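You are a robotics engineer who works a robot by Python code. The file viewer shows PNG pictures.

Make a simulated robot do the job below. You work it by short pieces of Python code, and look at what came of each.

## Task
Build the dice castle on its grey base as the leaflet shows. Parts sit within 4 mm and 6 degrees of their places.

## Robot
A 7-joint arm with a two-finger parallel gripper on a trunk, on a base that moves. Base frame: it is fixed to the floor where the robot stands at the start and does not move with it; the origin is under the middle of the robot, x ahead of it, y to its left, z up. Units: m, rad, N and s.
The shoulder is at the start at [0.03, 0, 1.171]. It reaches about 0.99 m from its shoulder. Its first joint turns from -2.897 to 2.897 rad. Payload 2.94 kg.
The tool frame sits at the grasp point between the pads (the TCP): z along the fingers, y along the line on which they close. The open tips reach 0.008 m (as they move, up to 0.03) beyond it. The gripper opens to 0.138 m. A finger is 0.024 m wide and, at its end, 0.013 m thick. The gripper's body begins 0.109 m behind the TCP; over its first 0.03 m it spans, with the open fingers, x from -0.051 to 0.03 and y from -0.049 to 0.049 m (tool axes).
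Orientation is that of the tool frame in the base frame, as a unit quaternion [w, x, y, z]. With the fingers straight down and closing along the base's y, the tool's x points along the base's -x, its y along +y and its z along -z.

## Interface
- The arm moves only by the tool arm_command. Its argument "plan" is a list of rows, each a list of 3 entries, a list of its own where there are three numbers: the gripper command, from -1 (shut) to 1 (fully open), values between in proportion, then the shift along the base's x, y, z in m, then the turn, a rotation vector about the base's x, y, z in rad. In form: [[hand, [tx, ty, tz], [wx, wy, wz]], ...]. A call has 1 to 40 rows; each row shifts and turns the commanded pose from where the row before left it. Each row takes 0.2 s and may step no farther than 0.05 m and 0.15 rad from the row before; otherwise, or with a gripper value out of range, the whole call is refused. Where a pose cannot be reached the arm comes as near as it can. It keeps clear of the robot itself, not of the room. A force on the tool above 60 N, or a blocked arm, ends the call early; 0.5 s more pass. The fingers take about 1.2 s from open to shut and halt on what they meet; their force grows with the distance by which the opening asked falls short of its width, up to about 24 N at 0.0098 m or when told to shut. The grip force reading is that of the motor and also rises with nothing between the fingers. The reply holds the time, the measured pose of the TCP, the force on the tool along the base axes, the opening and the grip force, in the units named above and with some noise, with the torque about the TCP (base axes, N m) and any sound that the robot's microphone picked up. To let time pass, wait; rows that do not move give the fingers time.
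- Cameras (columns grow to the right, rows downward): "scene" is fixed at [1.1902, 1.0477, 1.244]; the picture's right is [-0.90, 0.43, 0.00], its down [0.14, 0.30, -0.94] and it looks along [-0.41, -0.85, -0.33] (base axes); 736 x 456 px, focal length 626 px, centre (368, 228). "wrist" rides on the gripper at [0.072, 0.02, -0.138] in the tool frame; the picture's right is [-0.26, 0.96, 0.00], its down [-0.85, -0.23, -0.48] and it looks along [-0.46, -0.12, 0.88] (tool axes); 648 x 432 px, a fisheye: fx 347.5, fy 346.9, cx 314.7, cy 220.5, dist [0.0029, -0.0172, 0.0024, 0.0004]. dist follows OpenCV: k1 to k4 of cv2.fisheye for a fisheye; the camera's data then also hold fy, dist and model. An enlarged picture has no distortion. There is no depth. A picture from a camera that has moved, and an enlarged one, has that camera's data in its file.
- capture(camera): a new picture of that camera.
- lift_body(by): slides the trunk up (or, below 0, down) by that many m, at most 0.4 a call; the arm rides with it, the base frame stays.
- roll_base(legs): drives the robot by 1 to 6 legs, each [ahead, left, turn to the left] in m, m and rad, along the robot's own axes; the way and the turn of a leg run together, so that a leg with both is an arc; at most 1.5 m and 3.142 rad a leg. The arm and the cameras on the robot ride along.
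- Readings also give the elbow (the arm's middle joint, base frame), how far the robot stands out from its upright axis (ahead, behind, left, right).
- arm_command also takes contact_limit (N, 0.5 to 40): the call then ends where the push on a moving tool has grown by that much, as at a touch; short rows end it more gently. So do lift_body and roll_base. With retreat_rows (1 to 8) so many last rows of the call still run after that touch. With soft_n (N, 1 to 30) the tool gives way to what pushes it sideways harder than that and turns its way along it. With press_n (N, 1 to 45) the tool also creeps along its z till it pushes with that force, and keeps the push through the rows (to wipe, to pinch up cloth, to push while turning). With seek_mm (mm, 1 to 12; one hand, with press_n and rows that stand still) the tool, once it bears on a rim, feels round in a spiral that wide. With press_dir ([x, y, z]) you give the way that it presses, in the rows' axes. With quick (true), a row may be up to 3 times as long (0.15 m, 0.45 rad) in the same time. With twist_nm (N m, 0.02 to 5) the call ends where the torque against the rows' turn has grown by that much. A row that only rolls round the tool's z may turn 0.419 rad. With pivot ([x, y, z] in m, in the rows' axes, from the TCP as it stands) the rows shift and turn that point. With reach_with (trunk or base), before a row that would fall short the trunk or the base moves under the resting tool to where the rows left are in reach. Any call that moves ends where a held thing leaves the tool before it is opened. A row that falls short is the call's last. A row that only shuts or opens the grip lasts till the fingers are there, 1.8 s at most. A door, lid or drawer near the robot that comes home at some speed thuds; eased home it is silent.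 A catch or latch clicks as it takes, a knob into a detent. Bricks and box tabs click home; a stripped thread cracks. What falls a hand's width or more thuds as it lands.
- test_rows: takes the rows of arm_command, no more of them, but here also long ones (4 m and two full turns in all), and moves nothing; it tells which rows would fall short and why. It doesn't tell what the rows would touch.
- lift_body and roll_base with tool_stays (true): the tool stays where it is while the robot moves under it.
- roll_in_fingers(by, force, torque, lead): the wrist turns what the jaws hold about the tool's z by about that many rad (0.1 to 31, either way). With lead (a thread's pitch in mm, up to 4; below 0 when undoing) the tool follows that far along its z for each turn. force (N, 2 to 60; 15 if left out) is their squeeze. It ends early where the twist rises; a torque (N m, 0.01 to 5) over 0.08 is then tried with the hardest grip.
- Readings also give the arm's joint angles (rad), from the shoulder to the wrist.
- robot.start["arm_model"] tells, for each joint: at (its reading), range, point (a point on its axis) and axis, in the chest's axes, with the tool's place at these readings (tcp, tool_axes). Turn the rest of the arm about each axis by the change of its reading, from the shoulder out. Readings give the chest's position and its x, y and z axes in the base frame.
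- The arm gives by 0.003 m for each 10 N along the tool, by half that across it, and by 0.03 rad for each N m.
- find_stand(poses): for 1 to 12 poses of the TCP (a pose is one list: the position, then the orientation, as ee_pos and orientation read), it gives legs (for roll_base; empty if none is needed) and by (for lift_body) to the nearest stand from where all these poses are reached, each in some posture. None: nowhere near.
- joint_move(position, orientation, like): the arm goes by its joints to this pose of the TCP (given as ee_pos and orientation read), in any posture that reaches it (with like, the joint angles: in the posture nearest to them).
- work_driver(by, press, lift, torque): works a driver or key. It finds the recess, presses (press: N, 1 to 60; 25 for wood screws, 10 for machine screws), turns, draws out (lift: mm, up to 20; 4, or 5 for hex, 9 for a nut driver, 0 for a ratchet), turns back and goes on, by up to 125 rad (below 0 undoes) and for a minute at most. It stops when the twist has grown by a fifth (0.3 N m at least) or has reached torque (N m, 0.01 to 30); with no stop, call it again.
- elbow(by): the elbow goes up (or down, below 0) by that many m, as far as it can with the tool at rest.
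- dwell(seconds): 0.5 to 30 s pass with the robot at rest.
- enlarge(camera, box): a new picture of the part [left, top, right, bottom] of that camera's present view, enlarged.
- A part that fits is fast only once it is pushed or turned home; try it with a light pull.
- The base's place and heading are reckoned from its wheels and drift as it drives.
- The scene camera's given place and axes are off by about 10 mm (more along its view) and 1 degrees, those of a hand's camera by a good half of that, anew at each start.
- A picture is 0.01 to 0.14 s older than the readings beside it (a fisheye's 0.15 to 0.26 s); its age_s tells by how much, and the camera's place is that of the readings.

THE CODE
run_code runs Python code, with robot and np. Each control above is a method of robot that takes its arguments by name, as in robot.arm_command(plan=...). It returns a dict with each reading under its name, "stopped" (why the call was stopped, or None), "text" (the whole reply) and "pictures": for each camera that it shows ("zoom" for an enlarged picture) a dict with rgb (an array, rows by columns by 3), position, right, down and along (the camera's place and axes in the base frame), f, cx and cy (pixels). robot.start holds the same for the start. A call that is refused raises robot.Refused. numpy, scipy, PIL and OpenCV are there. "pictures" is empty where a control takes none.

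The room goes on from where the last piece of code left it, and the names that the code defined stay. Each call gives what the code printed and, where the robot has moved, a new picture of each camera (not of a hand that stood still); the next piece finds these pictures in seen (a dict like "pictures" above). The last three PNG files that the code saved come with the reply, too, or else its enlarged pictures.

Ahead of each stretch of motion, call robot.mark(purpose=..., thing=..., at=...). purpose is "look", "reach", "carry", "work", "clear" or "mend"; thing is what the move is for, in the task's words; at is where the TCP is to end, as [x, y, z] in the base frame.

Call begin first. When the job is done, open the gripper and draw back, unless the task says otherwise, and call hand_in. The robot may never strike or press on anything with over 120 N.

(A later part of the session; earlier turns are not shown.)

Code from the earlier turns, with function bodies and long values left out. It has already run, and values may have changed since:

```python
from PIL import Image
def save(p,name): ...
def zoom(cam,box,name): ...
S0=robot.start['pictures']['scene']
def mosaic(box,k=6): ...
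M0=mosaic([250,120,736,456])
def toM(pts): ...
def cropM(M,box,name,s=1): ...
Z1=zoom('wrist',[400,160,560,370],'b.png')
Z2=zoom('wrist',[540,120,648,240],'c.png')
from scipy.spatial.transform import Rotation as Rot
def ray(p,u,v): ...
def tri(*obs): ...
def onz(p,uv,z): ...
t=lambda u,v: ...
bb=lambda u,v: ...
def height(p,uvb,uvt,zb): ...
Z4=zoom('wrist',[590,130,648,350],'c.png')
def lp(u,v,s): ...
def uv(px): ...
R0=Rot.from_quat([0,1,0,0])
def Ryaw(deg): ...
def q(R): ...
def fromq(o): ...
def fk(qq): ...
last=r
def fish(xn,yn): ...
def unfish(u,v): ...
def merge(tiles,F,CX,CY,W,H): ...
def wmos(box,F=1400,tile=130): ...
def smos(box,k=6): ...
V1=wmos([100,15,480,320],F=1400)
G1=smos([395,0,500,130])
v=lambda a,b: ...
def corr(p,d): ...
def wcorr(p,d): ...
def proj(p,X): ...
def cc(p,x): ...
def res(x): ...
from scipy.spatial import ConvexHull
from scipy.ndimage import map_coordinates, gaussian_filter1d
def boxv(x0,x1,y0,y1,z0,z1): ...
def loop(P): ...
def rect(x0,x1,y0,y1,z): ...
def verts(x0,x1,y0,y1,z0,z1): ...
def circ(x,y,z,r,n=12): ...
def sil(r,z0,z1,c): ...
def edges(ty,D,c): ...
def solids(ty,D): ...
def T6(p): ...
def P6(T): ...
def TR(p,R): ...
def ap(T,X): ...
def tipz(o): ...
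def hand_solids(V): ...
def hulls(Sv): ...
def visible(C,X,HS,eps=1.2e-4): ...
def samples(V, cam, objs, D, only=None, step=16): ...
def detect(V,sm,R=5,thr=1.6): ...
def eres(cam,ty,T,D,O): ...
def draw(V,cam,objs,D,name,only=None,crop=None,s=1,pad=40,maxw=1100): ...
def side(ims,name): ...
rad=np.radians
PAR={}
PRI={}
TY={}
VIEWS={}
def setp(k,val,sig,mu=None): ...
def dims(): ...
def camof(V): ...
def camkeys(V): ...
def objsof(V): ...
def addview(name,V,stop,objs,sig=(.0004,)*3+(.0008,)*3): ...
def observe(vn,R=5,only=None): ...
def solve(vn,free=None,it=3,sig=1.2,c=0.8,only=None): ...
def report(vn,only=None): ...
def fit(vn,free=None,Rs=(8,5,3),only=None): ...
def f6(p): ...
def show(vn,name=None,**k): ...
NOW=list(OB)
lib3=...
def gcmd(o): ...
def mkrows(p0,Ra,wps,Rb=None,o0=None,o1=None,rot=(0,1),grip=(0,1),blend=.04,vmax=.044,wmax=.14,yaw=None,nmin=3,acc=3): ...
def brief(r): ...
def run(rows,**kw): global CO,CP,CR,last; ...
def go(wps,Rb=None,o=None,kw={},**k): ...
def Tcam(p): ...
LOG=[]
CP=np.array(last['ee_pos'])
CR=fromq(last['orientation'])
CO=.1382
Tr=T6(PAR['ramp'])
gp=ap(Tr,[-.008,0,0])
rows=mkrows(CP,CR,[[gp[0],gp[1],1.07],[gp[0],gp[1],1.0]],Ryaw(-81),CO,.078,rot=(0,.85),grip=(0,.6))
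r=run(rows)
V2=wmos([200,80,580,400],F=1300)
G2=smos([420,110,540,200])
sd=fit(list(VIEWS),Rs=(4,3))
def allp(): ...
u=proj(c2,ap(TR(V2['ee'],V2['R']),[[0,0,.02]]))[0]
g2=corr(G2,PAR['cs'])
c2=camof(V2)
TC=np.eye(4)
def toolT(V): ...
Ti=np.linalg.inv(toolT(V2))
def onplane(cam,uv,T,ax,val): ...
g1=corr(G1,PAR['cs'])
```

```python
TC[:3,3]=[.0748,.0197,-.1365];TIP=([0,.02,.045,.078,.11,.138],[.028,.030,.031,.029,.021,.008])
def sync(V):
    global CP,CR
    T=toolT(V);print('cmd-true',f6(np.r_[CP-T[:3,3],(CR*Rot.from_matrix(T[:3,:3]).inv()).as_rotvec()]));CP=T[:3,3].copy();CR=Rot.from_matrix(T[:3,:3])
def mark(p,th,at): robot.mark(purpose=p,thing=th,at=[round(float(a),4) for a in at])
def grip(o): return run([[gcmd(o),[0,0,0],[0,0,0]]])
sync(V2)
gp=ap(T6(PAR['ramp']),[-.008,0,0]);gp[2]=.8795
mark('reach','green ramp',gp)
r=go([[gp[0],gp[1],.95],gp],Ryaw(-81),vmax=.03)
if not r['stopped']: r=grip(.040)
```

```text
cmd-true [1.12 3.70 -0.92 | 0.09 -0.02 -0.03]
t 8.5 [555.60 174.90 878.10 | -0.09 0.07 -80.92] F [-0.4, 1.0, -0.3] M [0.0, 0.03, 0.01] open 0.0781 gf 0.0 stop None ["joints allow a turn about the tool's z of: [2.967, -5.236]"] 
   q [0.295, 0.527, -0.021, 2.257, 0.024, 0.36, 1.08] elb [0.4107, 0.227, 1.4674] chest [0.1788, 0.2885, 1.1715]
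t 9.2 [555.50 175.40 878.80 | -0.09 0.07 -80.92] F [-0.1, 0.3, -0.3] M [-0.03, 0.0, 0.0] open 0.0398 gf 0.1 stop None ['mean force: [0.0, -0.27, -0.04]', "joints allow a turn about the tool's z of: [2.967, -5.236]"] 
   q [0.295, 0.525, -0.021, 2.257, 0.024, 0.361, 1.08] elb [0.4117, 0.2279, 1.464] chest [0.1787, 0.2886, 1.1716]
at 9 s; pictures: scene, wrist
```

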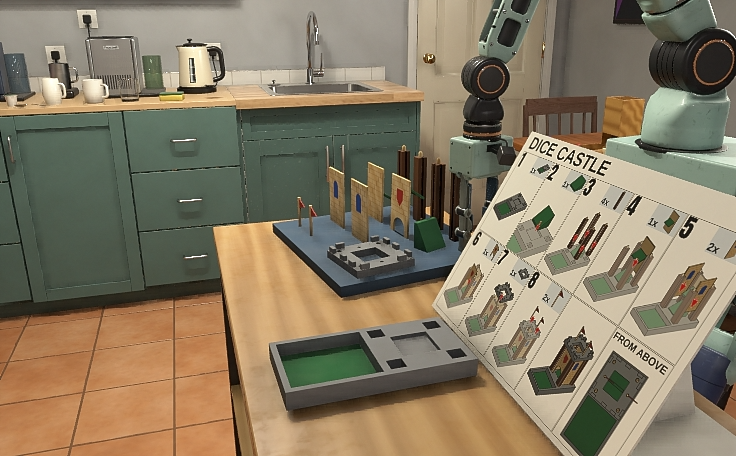

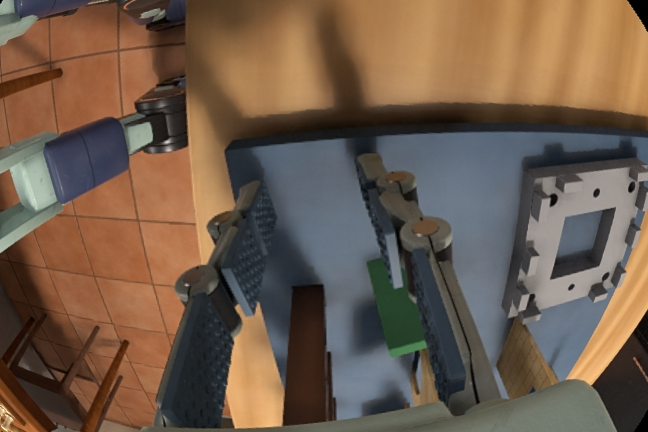

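```python
print(LOG[-1][0]['text'][-400:])
V3=wmos([215,115,640,400],F=1100);G3=smos([290,135,500,290])
cropM(G3,[500,100,1260,850],'a.png',1.5)
print(V3['rgb'].shape)
u=proj(V3,[.555,.171,.85]);print(u)
cropM(V3,[0,max(0,int(u[1])-250),900,int(u[1])+750],'b.png')
```

```text
1
joint angles: [0.295, 0.525, -0.021, 2.257, 0.024, 0.361, 1.08]
elbow: [0.4117, 0.2279, 1.464]
joints allow a turn about the tool's z of: [2.967, -5.236]
trunk travel left (down, up): [-0.392, 0.062]
robot x, y, heading: [0.1754, 0.2849, -0.003]
stands out: [0.429, 0.283, 0.283, 0.283]
chest position: [0.1787, 0.2886, 1.1716]
chest axes: [[1.0, 0.0021, 0.0], [-0.0021, 1.0, 0.0], [0.0, 0.0, 1.0]]
(1536, 2190, 3)
[365.6531 461.5688]
at 9 s; pictures: a.png, b.png
```

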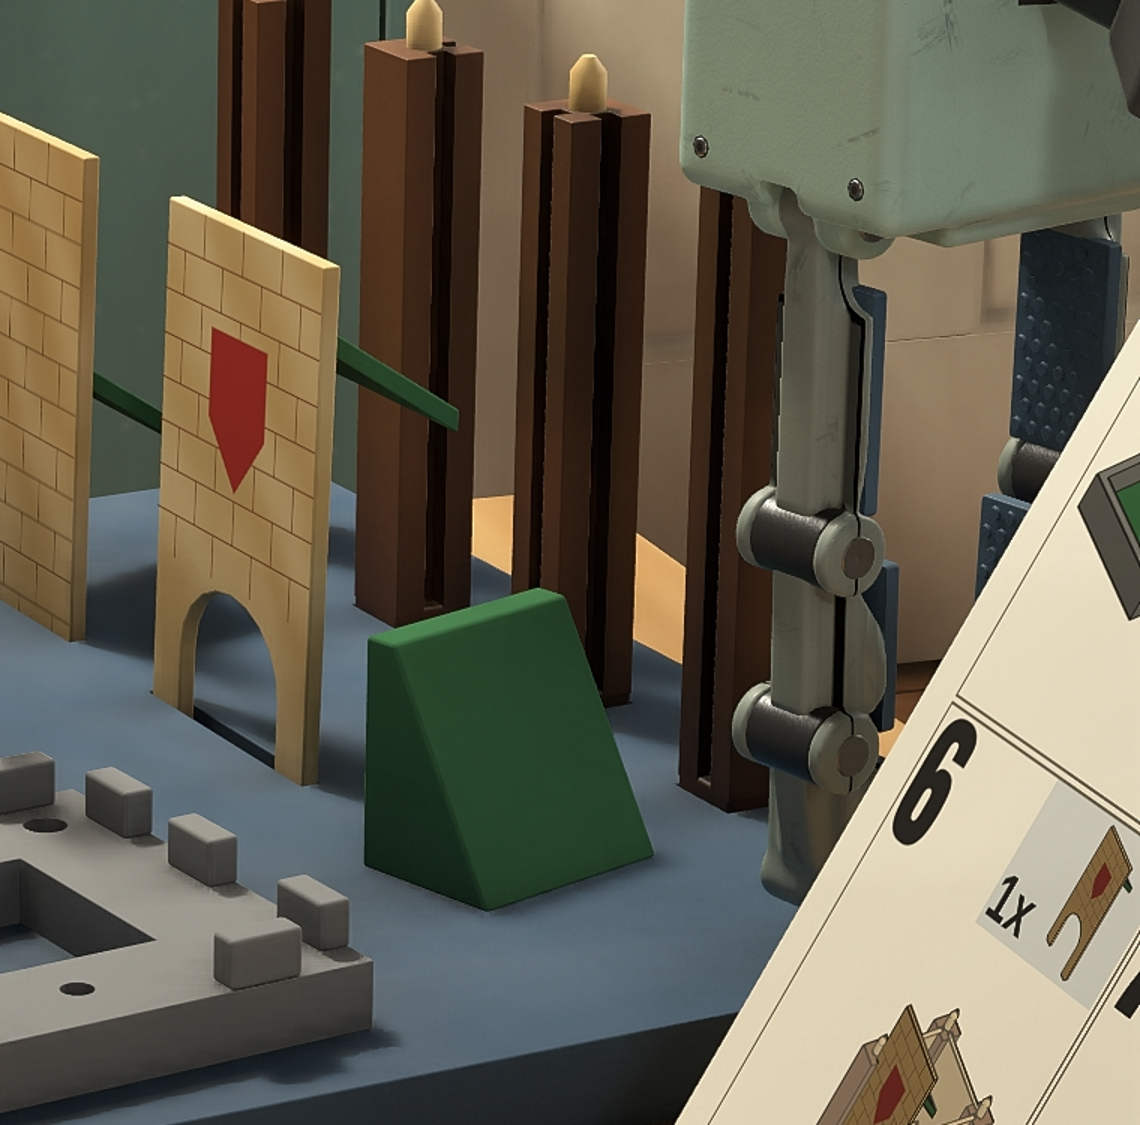

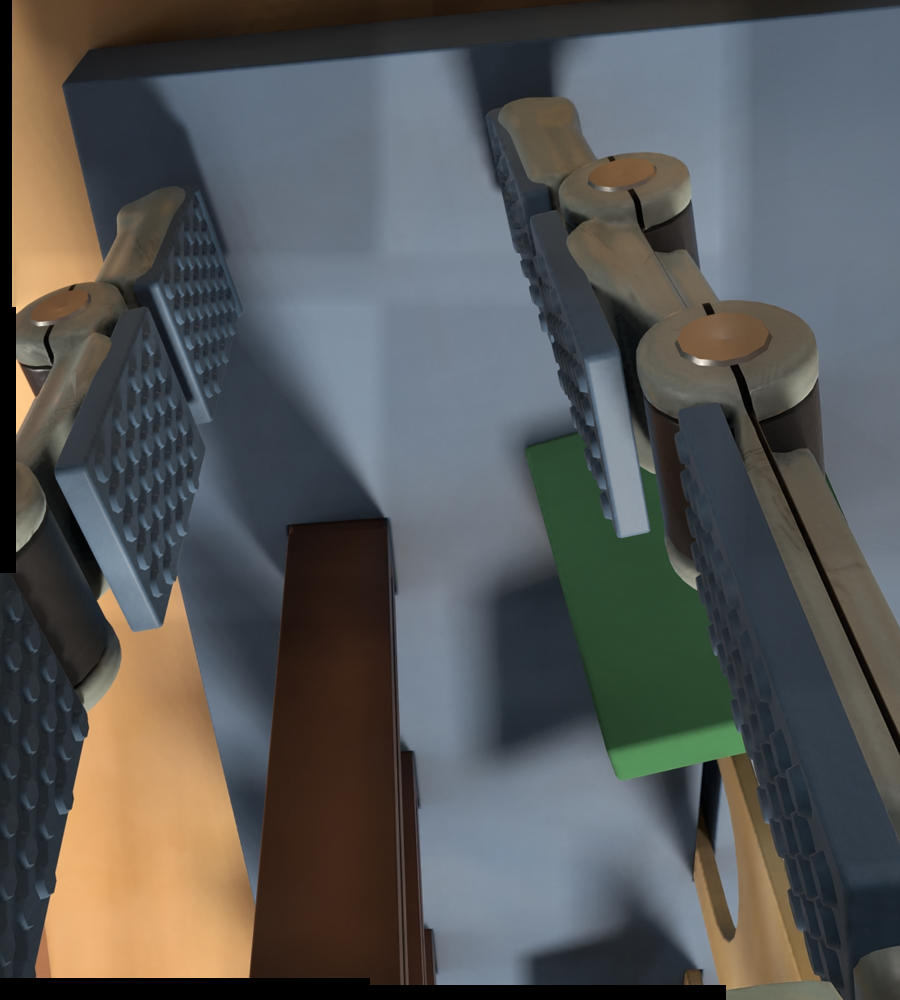

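```python
g3=corr(G3,PAR['cs']);cv=lambda a,b:(500+a/1.5,100+b/1.5)
A_,B_,C_=[onz(g3,cv(*u),.8395) for u in[(364,866),(488,911),(654,856)]];print(A_,B_,C_)
yv=(B_-C_)/np.linalg.norm(B_-C_);zv=np.cross([0,0,1],yv);T=np.eye(4);T[:3,:3]=np.c_[[0,0,1],yv,zv];T[:3,3]=A_-yv*.0249+[0,0,.0249]
def newobj(k,ty,T,sig=(.01,.01,.01,.1,.1,.1)): TY[k]=ty;setp(k,P6(T),np.array(sig))
newobj('ramp2','ramp',T);print(f6(PAR['ramp2']))
NOW=[k for k in NOW if k!='ramp']+['ramp2']
addview('V3',V3,'3',NOW);addview('G3',G3,'3',NOW)
sd=fit(['V3','G3'],free=['v:3','ramp2'],Rs=(10,6,4));report(['V3','G3'])
sd=fit(list(VIEWS),Rs=(4,3));report(['V2','V3','G3'])
for k in('cs','he','tray','base','ramp2','p4','gate','v:1','v:2','v:3'): print(k,f6(PAR[k]))
print('tool',f6(P6(toolT(V3)@TR([0,0,0],R0))),CP)
T=T6(PAR['ramp2']);print(T,ap(T,solids('ramp',dims())[0]))
m0=camof(M0)
print('leaflet corner',tri((m0,(20*2+1050,558*2)),(camof(Z4),(333,291)),(camof(Z2),(468,524))))
print('leaf top?',[onz(m0,(321*2+1050,35*2),z) for z in(1.075,1.085)], onz(camof(Z4),(509,17),.822))
side([show('V3',only=['ramp2','p4'],maxw=700),show('G3',only=['ramp2'],s=2)],'a.png')
```

```text
[0.6382 0.0955 0.8395] [0.6289 0.1293 0.8395] [0.5819 0.1176 0.8395]
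[614.02 89.54 864.40 | -87.34 -21.73 -76.03]
V3 tray:28/0.35 crown:206/0.19 p3:1/0.26 p4:43/0.63 ramp2:19/0.04
G3 tray:38/0.06 crown:131/0.07 gate:74/0.29 back:58/0.35 s1:69/0.31 s2:72/0.28 f1:21/0.19 f2:21/0.21 p1:72/0.15 p2:99/0.20 p3:130/0.15 p4:47/0.08 ramp2:55/0.24
V2 tray:67/0.17 ramp:65/0.13 crown:164/0.14 gate:49/0.56 p1:2/1.96 p2:19/0.40 p3:99/0.72 p4:121/0.81
V3 tray:29/0.29 crown:205/0.17 p3:1/0.17 p4:43/0.21 ramp2:19/0.03
G3 tray:38/0.06 crown:130/0.06 gate:73/0.25 back:58/0.28 s1:69/0.21 s2:71/0.24 f1:21/0.16 f2:21/0.21 p1:72/0.16 p2:100/0.18 p3:127/0.13 p4:47/0.12 ramp2:55/0.18
cs [-3.07 -7.76 13.64 | 0.58 0.18 0.45]
he [0.92 1.25 2.75 | -0.97 -0.12 -0.32]
tray [667.29 16.26 840.30 | -0.00 -0.00 -0.40]
base [819.15 412.84 846.17 | 0.00 0.00 -8.54]
ramp2 [613.83 89.48 865.42 | -87.08 -23.28 -75.49]
p4 [543.18 92.31 974.13 | 0.02 -0.02 -90.53]
gate [618.61 11.78 953.39 | -0.01 -1.87 -0.50]
v:1 [0.04 0.07 -0.30 | -0.02 0.06 0.05]
v:2 [-0.28 -0.66 0.91 | -0.09 0.05 -0.06]
v:3 [0.25 0.65 -0.55 | 0.04 -0.02 0.02]
tool [554.77 172.25 878.49 | -0.10 0.02 -80.90] [0.5545 0.1713 0.8795]
[[-0.0083  0.966  -0.2582  0.6138]
 [ 0.0003  0.2582  0.9661  0.0895]
 [ 1.      0.0079 -0.0024  0.8654]
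 [ 0.      0.      0.      1.    ]] [[0.5897 0.0831 0.89  ]
 [0.5878 0.0904 0.89  ]
 [0.581  0.1173 0.8403]
 [0.5901 0.0831 0.8404]
 [0.6375 0.0959 0.8904]
 [0.6356 0.1032 0.8904]
 [0.6288 0.1301 0.8407]
 [0.6379 0.0959 0.8408]]
leaflet corner (array([0.7166, 0.2906, 0.8238]), [0.0014, 0.0009, 0.0008])
leaf top? [array([0.5342, 0.2741, 1.075 ]), array([0.5722, 0.3183, 1.085 ])] [0.5286 0.3237 0.822 ]
at 9 s; pictures: a.png
```

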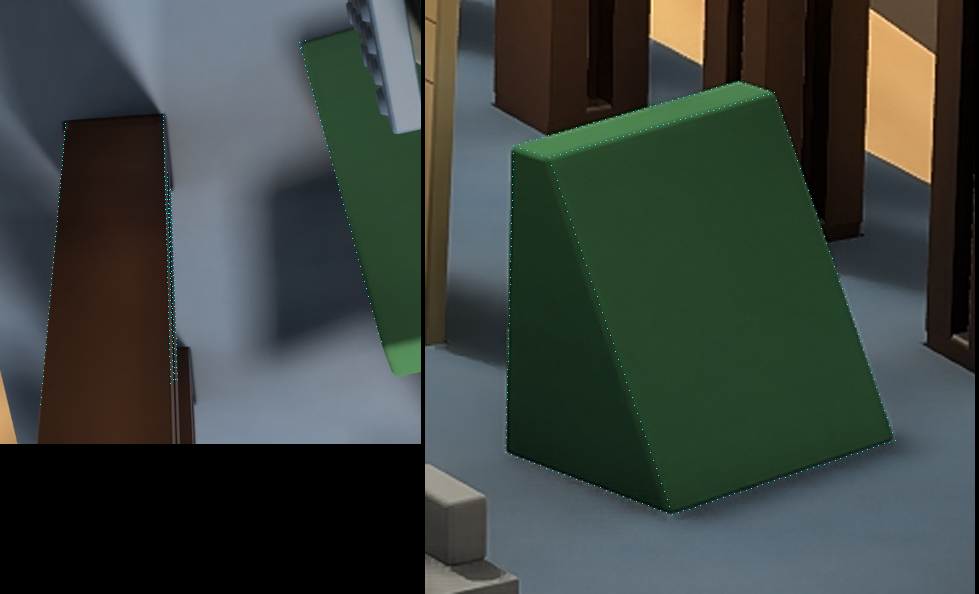

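```python
zoom('scene',[420,20,580,190],'a.png')
for k,x in dict(tx=.32,ty=.36,sp=.08).items(): PRI['d:'+k]=(np.array([x]),np.array([3e-5]))
for k in '123': PRI['v:'+k]=(np.zeros(6),np.array([.0007]*3+[.001]*3))
sd=fit(list(VIEWS),Rs=(3,))
for k in('cs','he','tray','base','ramp2','p4','v:1','v:2','v:3'): print(k,f6(PAR[k]))
lib4=r'''
from scipy.spatial import cKDTree
def surf(Vx,h=.002):
    hl=ConvexHull(Vx);out=[]
    for s in hl.simplices:
        a,b,c=Vx[s];n=int(max(np.linalg.norm(a-b),np.linalg.norm(a-c),np.linalg.norm(b-c))/h)+1
        i,j=np.meshgrid(np.arange(n+1),np.arange(n+1));m=i+j<=n;out.append(a+np.outer(i[m]/n,b-a)+np.outer(j[m]/n,c-a))
    P=np.concatenate(out);return P[np.unique(np.round(P/(h*.7)).astype(int),axis=0,return_index=True)[1]]
def cyl(r,z0,z1): return np.array([[r*np.cos(k),r*np.sin(k),z] for k in np.arange(12)*np.pi/6 for z in(z0,z1)])
HP=dict(finger=np.r_[surf(boxv(-.012,.012,0,.015,-.08,0),.003),surf(boxv(-.0138,.0138,.006,.0228,-.044,-.032),.003),surf(boxv(-.0138,.0138,.007,.024,-.085,-.072),.003)],
 body=np.r_[surf(boxv(-.03,.03,-.049,.049,-.17,-.109),.004),surf(boxv(-.052,0,-.03,.03,-.16,-.109),.004),surf(boxv(-.014,.014,-.045,.045,-.11,-.097),.004)],
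 cam=surf(boxv(.058,.098,.002,.042,-.168,-.13),.004),wrist=surf(cyl(.045,-.315,-.17),.006))
LEAF=np.array([[.7166,.2906,.824],[.572,.316,1.085],[.645,.73,1.085],[.79,.705,.824]]);LEAF=np.r_[LEAF,LEAF+[-.005,0,-.003],[[.5286,.3237,.82],[.6,.73,.82]]]
def clearance(rows,keys,held=None,p0=None,Ra=None,o0=None):
    trees={k:cKDTree(np.concatenate([surf(ap(T6(PAR[k]),s),.004 if TY[k] in('tray',) else .002) for s in solids(TY[k],dims())])) for k in keys};trees['leaf']=cKDTree(surf(LEAF,.005))
    p=np.array(CP if p0 is None else p0);R=CR if Ra is None else Ra;o=CO if o0 is None else o0;best={}
    for i,(g,d,w) in enumerate(rows):
        o1=(g+1)/2*.1382
        for s in(.33,.67,1):
            T=TR(p+np.array(d)*s,Rot.from_rotvec(np.array(w)*s)*R);oo=o+(o1-o)*s;F=HP['finger']+[0,oo/2,tipz(oo)]
            parts=dict(HP);parts['finger']=np.r_[F,F*[1,-1,1]]
            if held is not None: parts['held']=held
            for n,Pp in parts.items():
                Q=ap(T,Pp)
                for k,tr in trees.items():
                    dd=tr.query(Q,distance_upper_bound=.04)[0].min()
                    if dd<best.get((n,k),(.04,))[0]: best[(n,k)]=(dd,i)
                if Q[:,2].min()-.82<best.get((n,'table'),(.04,))[0]: best[(n,'table')]=(Q[:,2].min()-.82,i)
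        p=p+d;R=Rot.from_rotvec(w)*R;o=o1
    print(len(rows),'rows;',', '.join('%s-%s %.0f@%d'%(*k,x[0]*1000,x[1]) for k,x in sorted(best.items(),key=lambda a:a[1][0])))
def RT(T): return Rot.from_matrix(T[:3,:3])
'''
open('lib4.py','w').write(lib4);exec(lib4)
sync(V3)
def rampgrasp(a,xt=-.014,zt=.0145):
    a=rad(a);n=np.array([np.sin(a),0,np.cos(a)]);G=np.eye(4);G[:3,:3]=np.c_[[-np.cos(a),0,np.sin(a)],[0,1,0],-n];G[:3,3]=np.array([xt,0,zt])+.03*n;return G
for a in(65,60):
    Tg=T6(PAR['ramp2'])@rampgrasp(a);pg=ap(Tg,[0,.003,0]);pre=ap(Tg,[0,.003,-.05])
    rows=mkrows(CP,CR,[CP+[.02,0,.045],pre,pg],RT(Tg),CO,.064,rot=(0,.6),grip=(0,.5),blend=.015,vmax=.025)
    print(a,pg,pre,robot.test_rows(plan=rows)['text']);clearance(rows,['p4','p3','gate','ramp2','tray','crown'])
```

```text
cs [-2.92 -7.32 10.99 | 0.58 0.17 0.44]
he [0.61 0.98 2.33 | -0.96 -0.11 -0.32]
tray [667.26 16.21 839.80 | -0.00 -0.00 -0.39]
base [819.43 413.78 845.70 | 0.00 0.00 -8.53]
ramp2 [613.67 89.59 864.98 | -87.07 -23.32 -75.48]
p4 [542.84 92.38 973.96 | 0.02 -0.01 -90.48]
v:1 [0.14 0.22 -0.14 | -0.02 0.06 0.05]
v:2 [-0.28 -0.69 0.95 | -0.08 0.07 -0.06]
v:3 [0.20 0.69 -0.90 | 0.03 -0.01 0.01]
cmd-true [-0.24 -1.00 1.36 | 0.10 -0.03 -0.09]
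65 [0.6094 0.1166 0.8781] [0.6036 0.137  0.9234] every row is in reach
9 rows; cam-leaf 1@3, finger-p4 3@6, finger-ramp2 4@7, finger-tray 6@8, body-p4 21@0, finger-crown 22@8, finger-table 26@8
60 [0.6088 0.1189 0.8769] [0.602  0.143  0.9202] every row is in reach
10 rows; cam-leaf 0@4, finger-p4 4@7, finger-ramp2 4@9, finger-tray 5@9, body-p4 21@0, finger-crown 22@9, wrist-leaf 24@5, finger-table 25@9
at 9 s; pictures: scene, wrist, a.png
```

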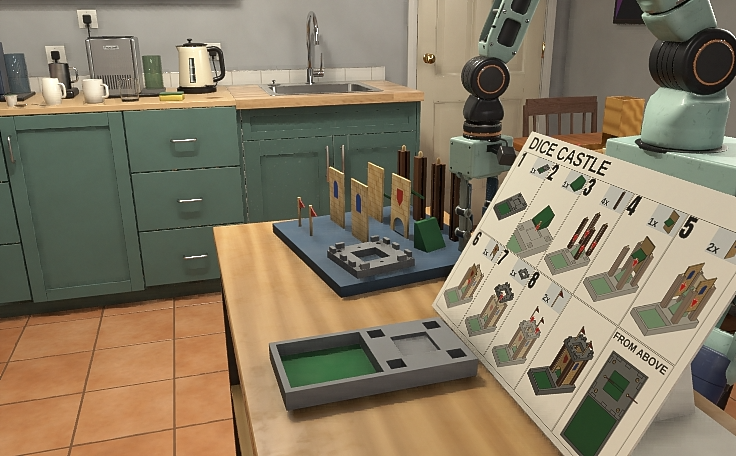

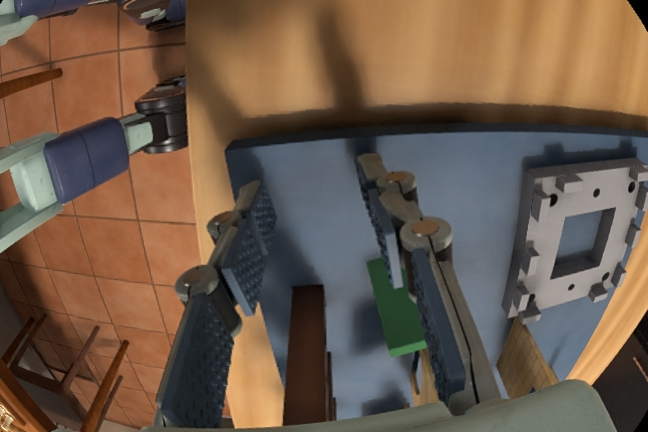

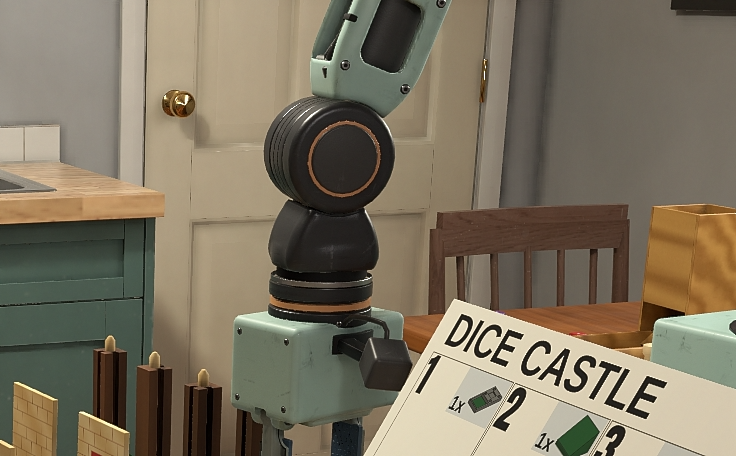

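```python
Gr=rampgrasp(63);Tg=T6(PAR['ramp2'])@Gr;pg=ap(Tg,[0,.003,0]);zr=T6(PAR['ramp2'])[:3,2]
rows=mkrows(CP,CR,[pg+.058*zr+[0,0,.006],pg],RT(Tg),CO,.064,rot=(.1,.97),grip=(0,.35),blend=.018,vmax=.018)
print(pg,robot.test_rows(plan=rows)['text']);clearance(rows,['p4','p3','gate','ramp2','tray','crown'])
held=ap(np.linalg.inv(Gr),surf(solids('ramp',dims())[0],.004))
for pos,yw in(((.82,.25),-171),((.85,.25),-172)):
    Ts=T6([*pos,.8205,0,0,rad(yw)])@Gr
    rows2=mkrows(Tg[:3,3],RT(Tg),[Tg[:3,3]+[.012,.003,.06],[.74,.20,.95],Ts[:3,3]+[0,0,.05],Ts[:3,3]+[0,0,.012]],RT(Ts),.046,rot=(.12,.9),blend=.03)
    print(Ts[:3,3],ap(Ts,[0,0,-.272]),robot.test_rows(plan=rows+rows2)['text']);clearance(rows2,['p4','gate','s2','tray','crown','base'],held,Tg[:3,3],RT(Tg),.05)
```

```text
[0.6092 0.1175 0.8777] every row is in reach
9 rows; finger-p4 4@7, finger-ramp2 4@8, finger-tray 6@8, cam-leaf 11@5, body-p4 19@0, finger-crown 22@8, finger-table 25@8
[0.8074 0.248  0.8486] [0.5681 0.2101 0.9721] every row is in reach
21 rows; held-tray 2@0, finger-tray 7@0, finger-p4 9@0, held-table 12@20, finger-table 16@20, finger-crown 16@20, body-leaf 18@20, body-crown 21@20, cam-leaf 22@1, body-tray 24@20, body-p4 29@0, held-crown 29@8, held-p4 31@0, wrist-leaf 33@20
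[0.8374 0.2482 0.8486] [0.5974 0.2145 0.9721] every row is in reach
21 rows; held-tray 2@0, finger-tray 7@0, finger-p4 9@0, held-table 13@20, finger-table 16@20, finger-crown 18@20, cam-leaf 22@1, body-leaf 24@20, body-tray 25@20, body-crown 25@20, body-p4 29@0, held-crown 30@7, held-p4 31@0, wrist-leaf 35@20
at 9 s; pictures: scene, wrist
```

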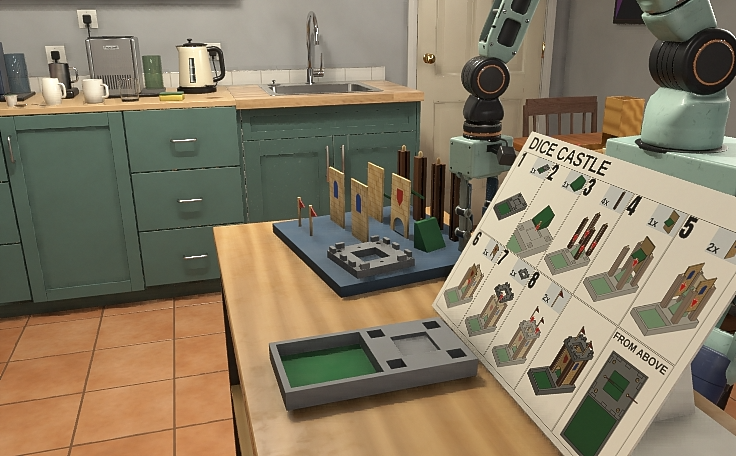

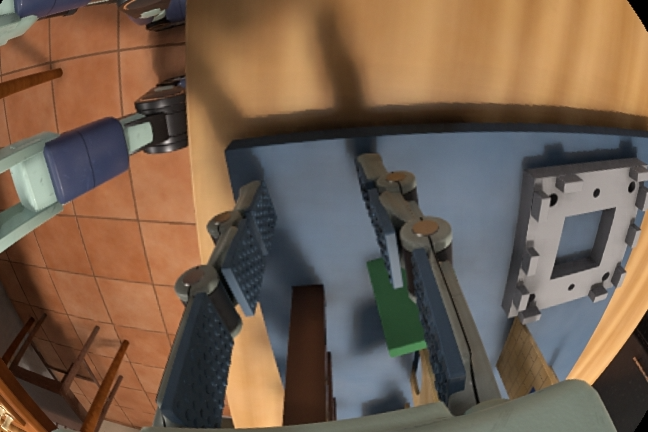

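```python
rows=mkrows(CP,CR,[pg+.06*zr+[0,0,.006],pg],RT(Tg),CO,.064,rot=(.25,1.),grip=(0,.3),blend=.016,vmax=.018)
clearance(rows,['p4','ramp2','tray'])
mark('mend','green ramp',pg)
r=run(rows,contact_limit=5)
V4=wmos([215,100,470,260],F=1200);G4=smos([380,190,500,265])
addview('V4',V4,'4',NOW,sig=(.0007,)*3+(.001,)*3);addview('G4',G4,'4',NOW)
sd=fit(['V4'],free=['v:4'],Rs=(10,6,3));report(['V4']);print(f6(PAR['v:4']),ap(np.linalg.inv(toolT(V4)),Tg[:3,3]))
side([show('V4',maxw=900),show('G4',only=['ramp2','p4'],crop=[0,0,720,450])],'a.png')
```

```text
9 rows; finger-p4 4@6, finger-ramp2 4@7, finger-tray 6@8, cam-leaf 16@5, body-p4 19@0, finger-table 25@8
t 13.7 [611.80 120.50 877.90 | -25.99 -7.71 -75.37] F [0.4, 0.4, 0.3] M [-0.05, 0.01, 0.01] open 0.0636 gf 0.0 stop None ["joints allow a turn about the tool's z of: [2.967, -5.411]"] 
   q [-0.436, 0.742, -0.646, 2.229, -0.218, 0.126, 1.496] elb [0.4572, 0.3785, 1.4188] chest [0.1786, 0.2871, 1.1708]
V4 crown:12/1.08 ramp2:61/0.52
[-1.86 -0.20 -0.16 | 0.00 0.00 -0.02] [ 0.     -0.0024  0.002 ]
at 14 s; pictures: scene, wrist, a.png
```

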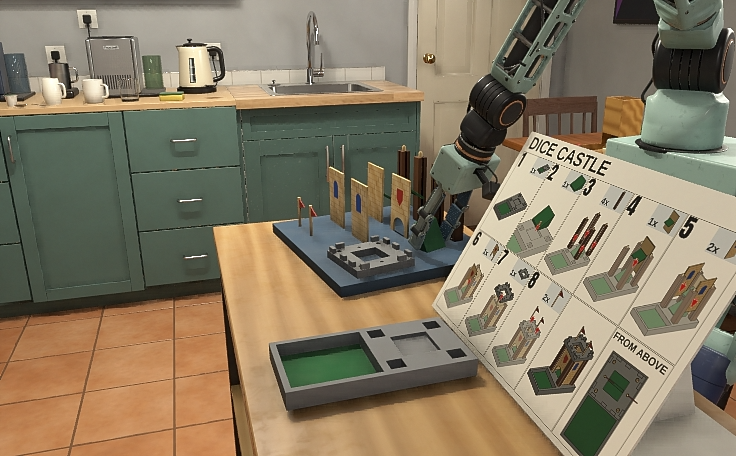

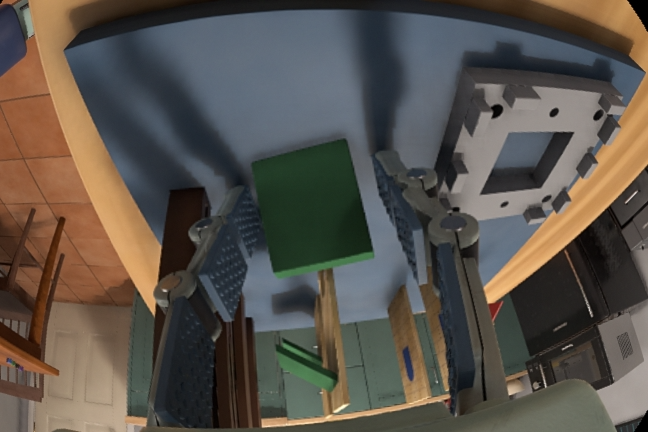

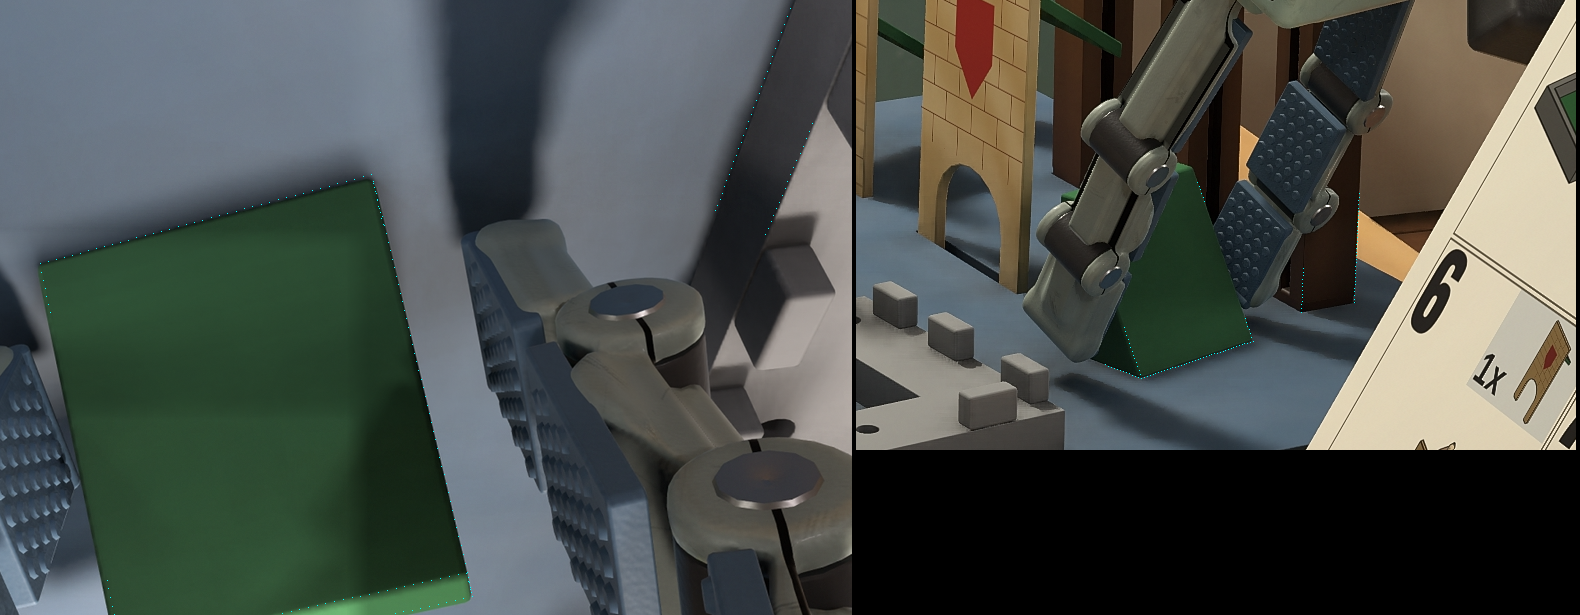

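```python
sync(V4)
d=Tg[:3,3]-CP;z3=[0,0,0]
rows=[[gcmd(.057),list(d/2),z3],[gcmd(.0515),list(d/2),z3],[gcmd(.048),z3,z3],[gcmd(.0445),z3,z3]]
mark('mend','green ramp',Tg[:3,3])
r=run(rows)
```

```text
cmd-true [0.85 -0.70 -1.78 | -0.11 0.24 0.30]
t 14.7 [609.40 119.60 875.70 | -26.13 -7.70 -75.46] F [0.0, 0.6, -0.7] M [0.01, -0.04, -0.01] open 0.0498 gf 11.4 stop None ['mean force: [-0.18, 0.62, 0.53]', "joints allow a turn about the tool's z of: [2.967, -5.411]"] 
   q [-0.433, 0.747, -0.648, 2.234, -0.218, 0.115, 1.494] elb [0.4592, 0.3766, 1.4189] chest [0.1785, 0.2868, 1.1708]
at 15 s; pictures: scene, wrist
```

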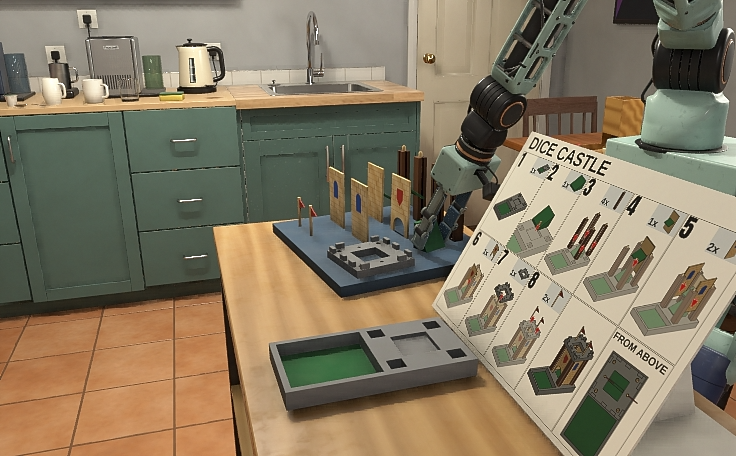

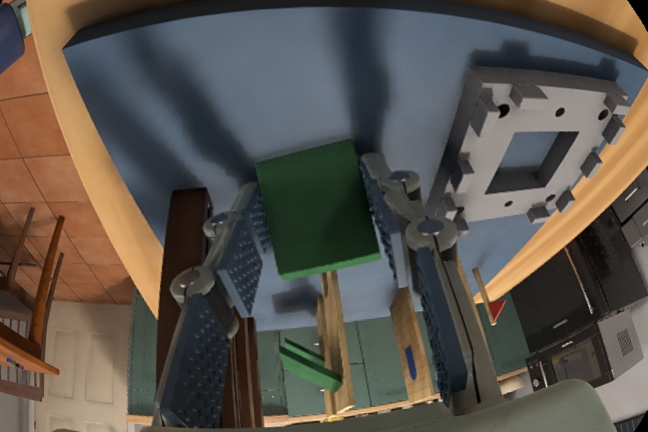

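```python
Ts=T6([.845,.25,.820,0,0,rad(-171)])@Gr
rows=mkrows(CP,CR,[CP+[.012,.003,.06],[.74,.20,.97],Ts[:3,3]+[0,0,.09]],RT(Ts),CO,rot=(.14,1),blend=.04)
rr=robot.test_rows(plan=rows);print(rr['text'],list(rr));clearance(rows,['p4','gate','s2','crown','base'],held,o0=.05)
mark('mend','green ramp',Ts[:3,3])
r=run(rows)
```

```text
every row is in reach ['stopped', 'text', 'every row is in reach', 'pictures']
20 rows; finger-p4 9@0, cam-leaf 22@1, held-table 22@0, finger-table 27@0, body-p4 29@0, held-p4 31@0, finger-crown 32@0, held-crown 38@2
t 19.1 [834.50 249.30 936.20 | 10.13 -62.59 -170.56] F [-0.3, -0.3, -0.9] M [-0.01, 0.03, -0.01] open 0.0498 gf 11.0 stop None ["joints allow a turn about the tool's z of: [2.094, -6.283]"] 
   q [1.201, 1.553, 1.234, 2.108, 0.206, -0.731, 1.497] elb [0.371, -0.0334, 1.1659] chest [0.1786, 0.2867, 1.1707]
at 19 s; pictures: scene, wrist
```

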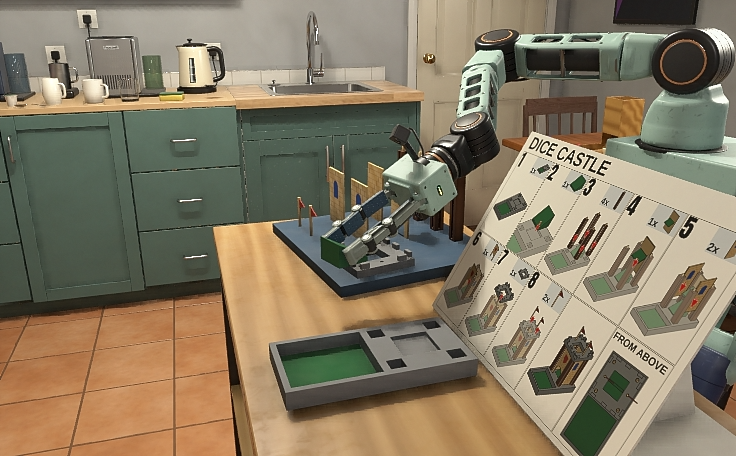

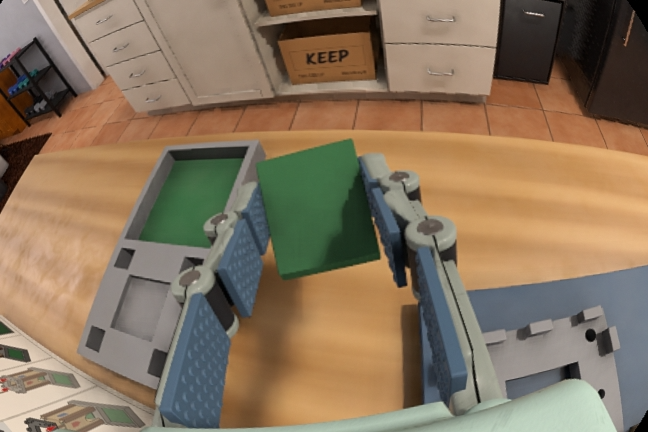

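```python
SG=(.001,)*3+(.002,)*3
def boxfor(cam,X,pad):
    u=proj(cam,X);return u.min(0)-pad,u.max(0)+pad
def sbox(X,pad=6):
    a,b=boxfor(corr(S0,PAR['cs']),X,pad);return [max(0,int(a[0])),max(0,int(a[1])),min(736,int(b[0])+1),min(456,int(b[1])+1)]
def wbox(X,pad=8):
    c=corr(robot.capture(camera='wrist')['pictures']['wrist'],PAR['he']);Dd=np.asarray(X)-c['position'];z=Dd@c['along']
    u,v_=fish(Dd@c['right']/z,Dd@c['down']/z);return [max(5,int(u.min()-pad)),max(2,int(v_.min()-pad)),min(640,int(u.max()+pad)),min(410,int(v_.max()+pad))]
def ptsof(*ks): return np.concatenate([ap(T6(PAR[k]),s) for k in ks for s in solids(TY[k],dims())])
NOW.remove('ramp2')
V5=wmos([75,130,390,395],F=900);newobj('h5','ramp',toolT(V5)@np.linalg.inv(Gr));G5=smos(sbox(ptsof('h5')))
addview('V5',V5,'5',NOW+['h5'],SG);addview('G5',G5,'5',NOW+['h5'])
sd=fit(['V5'],free=['v:5'],Rs=(14,8,4,3),only=['base']);PAR['h5'][:]=P6(toolT(V5)@np.linalg.inv(Gr))
sd=fit(['V5','G5'],free=['v:5','h5'],Rs=(10,6,3),only=['base','h5']);report(['V5','G5']);print(f6(PAR['v:5']),f6(PAR['h5']),f6(sd['h5']))
print('table z',height(camof(M0),bb(113,488),bb(119,596),PAR['base'][2]),height(camof(M0),t(444,901),t(447,968),PAR['tray'][2]))
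r=last=robot.elbow(by=0.13);brief(r)
```

```text
V5 base:140/0.34 h5:63/0.23
G5 h5:29/0.88
[1.39 -2.83 1.66 | -0.31 0.24 0.02] [843.93 246.46 906.41 | -0.12 -0.83 -170.23] [0.17 0.22 0.20 | 0.28 0.40 0.20]
table z 0.8219598667121293 0.8203291103462971
t 20.5 [834.30 249.70 935.90 | 9.89 -62.21 -170.72] F [0.0, 0.0, -1.0] M [0.04, 0.02, 0.01] open 0.0498 gf 10.7 stop None [] 
   q [0.96, 1.129, 0.89, 2.11, -0.084, -0.703, 2.244] elb [0.42, 0.0275, 1.3048] chest [0.1786, 0.2877, 1.1707]
at 20 s; pictures: scene, wrist, 134_zoom.png, 135_zoom.png, 136_zoom.png
```

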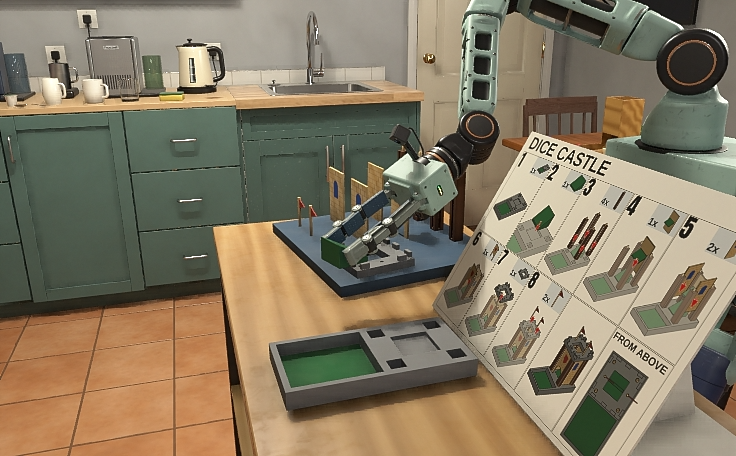

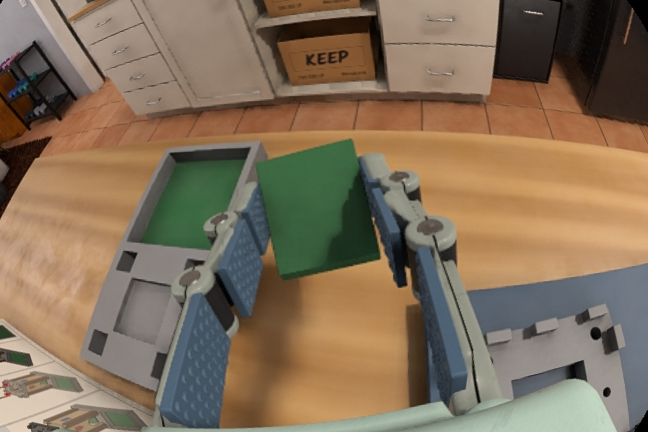

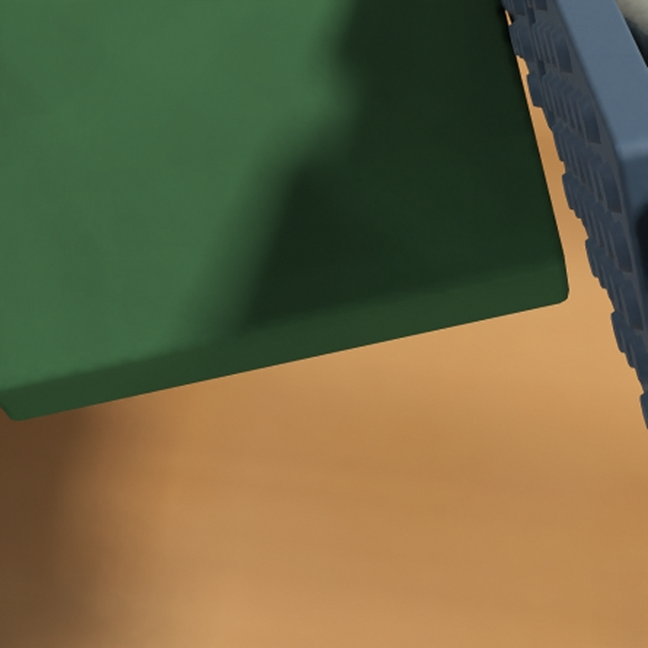

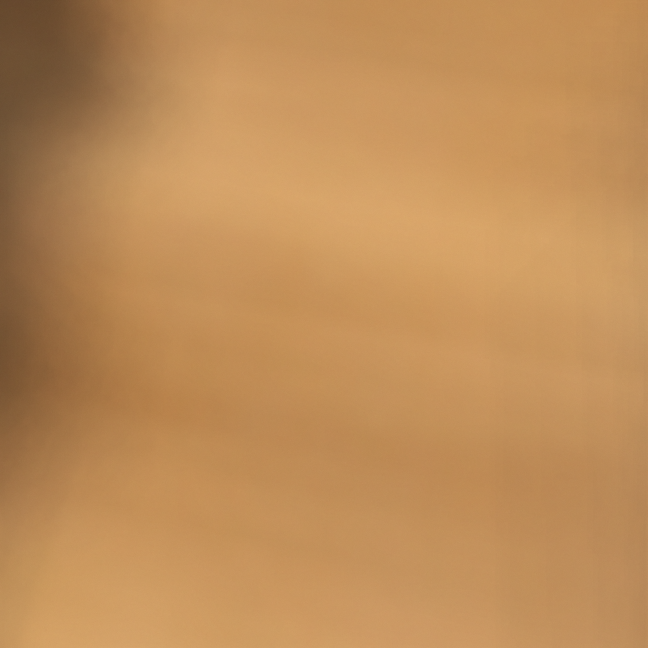

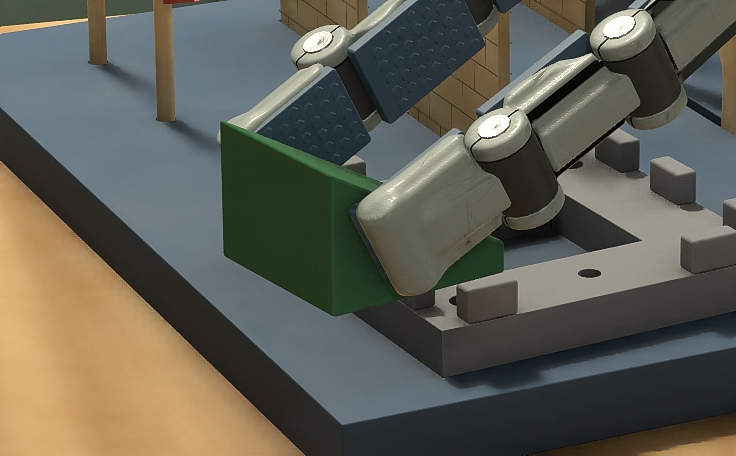

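```python
def tiny(): Image.new('RGB',(8,8)).save('t.png')
rows=mkrows(CP,CR,[CP+[0,0,-.079]],Rot.from_rotvec([0,rad(.4),0])*CR,CO,vmax=.03)
Tn=T6([.844,.2465,.8205,0,0,rad(-170.2)]);pn=ap(Tn,[-.008,0,.0395])
rows2=mkrows(CP+[0,0,-.079],CR,[pn+[0,0,.008]],Ryaw(-170.2),.07)
print(robot.test_rows(plan=rows+rows2)['text'])
r=run(rows)
if not r['stopped']: r=run([[gcmd(CO),[0,0,-.002],z3]]*6,contact_limit=2.5)
```

```text
every row is in reach
t 22.3 [835.20 249.60 856.60 | 9.89 -62.21 -170.72] F [0.1, 0.1, 0.0] M [0.03, -0.02, 0.01] open 0.0498 gf 10.9 stop None ["joints allow a turn about the tool's z of: [1.92, -6.283]"] 
   q [0.925, 1.339, 0.805, 2.009, -0.229, -0.764, 2.232] elb [0.4424, 0.0192, 1.2327] chest [0.178, 0.2876, 1.1715]
t 24.1 [834.60 250.30 849.40 | 9.70 -62.24 -170.85] F [-1.1, 0.2, 0.5] M [0.03, -0.01, 0.0] open 0.0498 gf 10.8 stop stopped in row 6: the force on the tool changed by as much as was asked; the commanded pose now lies on the row's line, as far along as the tool got ["joints allow a turn about the tool's z of: [1.92, -6.283]", "stopped in row 6: the force on the tool changed by as much as was asked; the commanded pose now lies on the row's line, as far along as the tool got"] 
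   q [0.923, 1.36, 0.798, 1.998, -0.243, -0.77, 2.231] elb [0.4439, 0.019, 1.2255] chest [0.1779, 0.2877, 1.1714]
at 24 s; pictures: scene, wrist
```

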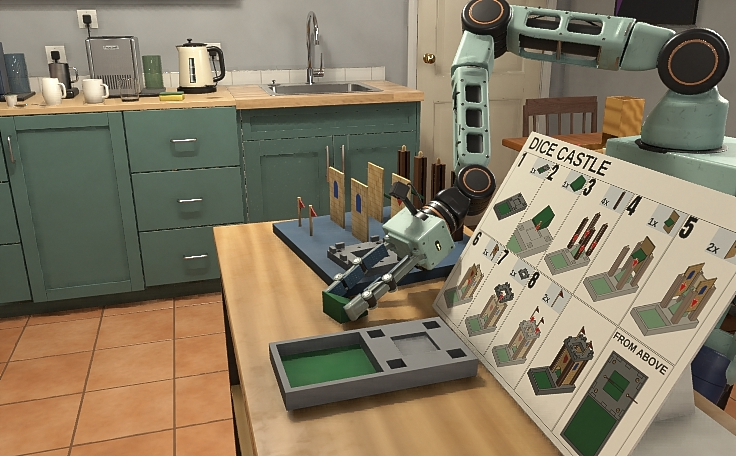

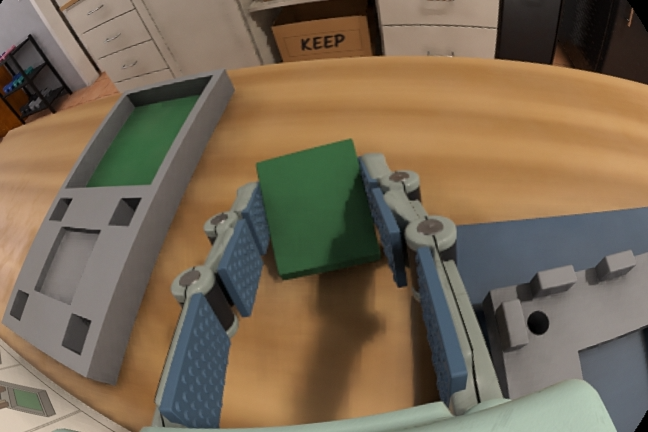

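```python
Th=toolT(V5);rel=np.linalg.inv(T6(PAR['h5']))@Th   # tool in ramp frame
Rn=Rot.from_euler('z',-170.5,degrees=True)
d=Rn.apply(np.array([-.008,0,.0395])-rel[:3,3]);print(rel[:3,3],d)
rows=[[gcmd(.052),z3,z3],[gcmd(.066),z3,z3]]+mkrows(CP,CR,[CP+d*.4+[0,0,.012],CP+d],Ryaw(-170.6),.066,blend=.01)
clearance(rows,['tray','crown','base']);print(robot.test_rows(plan=rows)['text'])
mark('mend','green ramp',CP+d)
r=run(rows)
V6=wmos([20,60,620,330],F=700,tile=150);newobj('ramp3','ramp',T6([.844,.2465,.8205,0,0,rad(-170.5)]),(.01,.01,.002,1e-4,1e-4,.1));G6=smos(sbox(ptsof('ramp3')))
addview('V6',V6,'6',NOW+['ramp3'],SG);addview('G6',G6,'6',NOW+['ramp3'])
sd=fit(['V6','G6'],free=['v:6','ramp3'],Rs=(12,8,4,3));report(['V6','G6']);print(f6(PAR['v:6']),f6(PAR['ramp3']))
print('tool in ramp',f6(P6(np.linalg.inv(T6(PAR['ramp3']))@toolT(V6)@TR([0,0,0],R0))));tiny()
```

```text
[ 0.0116 -0.0002  0.028 ] [0.0194 0.0031 0.0115]
13 rows; finger-tray 2@1, finger-table 5@0, finger-crown 7@1, body-tray 14@0, body-crown 19@0, body-leaf 20@0, wrist-leaf 32@0, body-table 32@0
every row is in reach
t 27.1 [854.00 252.30 861.40 | 0.20 0.36 -170.60] F [-0.2, 0.1, 0.9] M [0.02, 0.0, -0.01] open 0.0661 gf 0.0 stop None ["joints allow a turn about the tool's z of: [0.349, -6.283]"] 
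   q [-0.147, 1.152, -0.421, 1.051, 0.456, 1.028, 2.693] elb [0.5494, 0.3236, 1.2895] chest [0.178, 0.2876, 1.1711]
V6 tray:9/0.06 base:164/0.20 crown:26/0.13 s2:2/0.38 ramp3:54/0.24
G6 tray:3/0.58 base:1/0.16 ramp3:36/0.55
[-0.98 -0.26 -0.70 | -0.09 -0.34 0.04] [844.54 248.45 820.09 | -0.00 0.00 -170.34]
tool in ramp [-6.14 -0.55 40.27 | -0.18 0.08 -0.04]
at 27 s; pictures: scene, wrist, t.png
```

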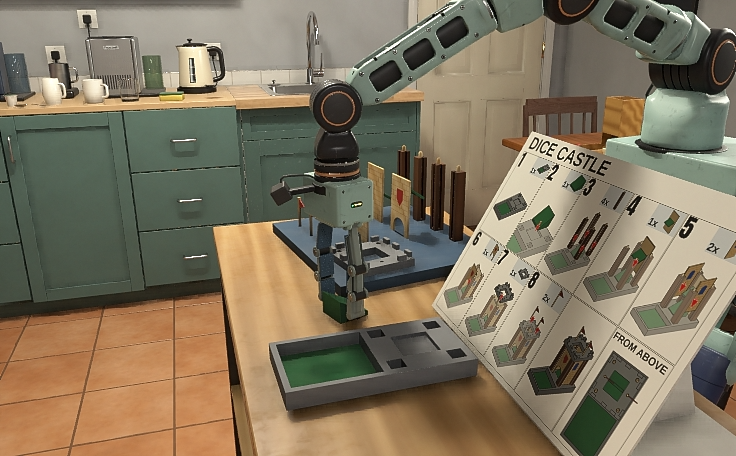

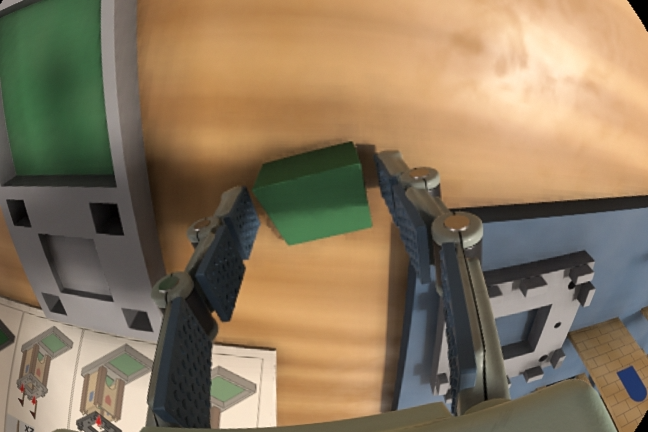

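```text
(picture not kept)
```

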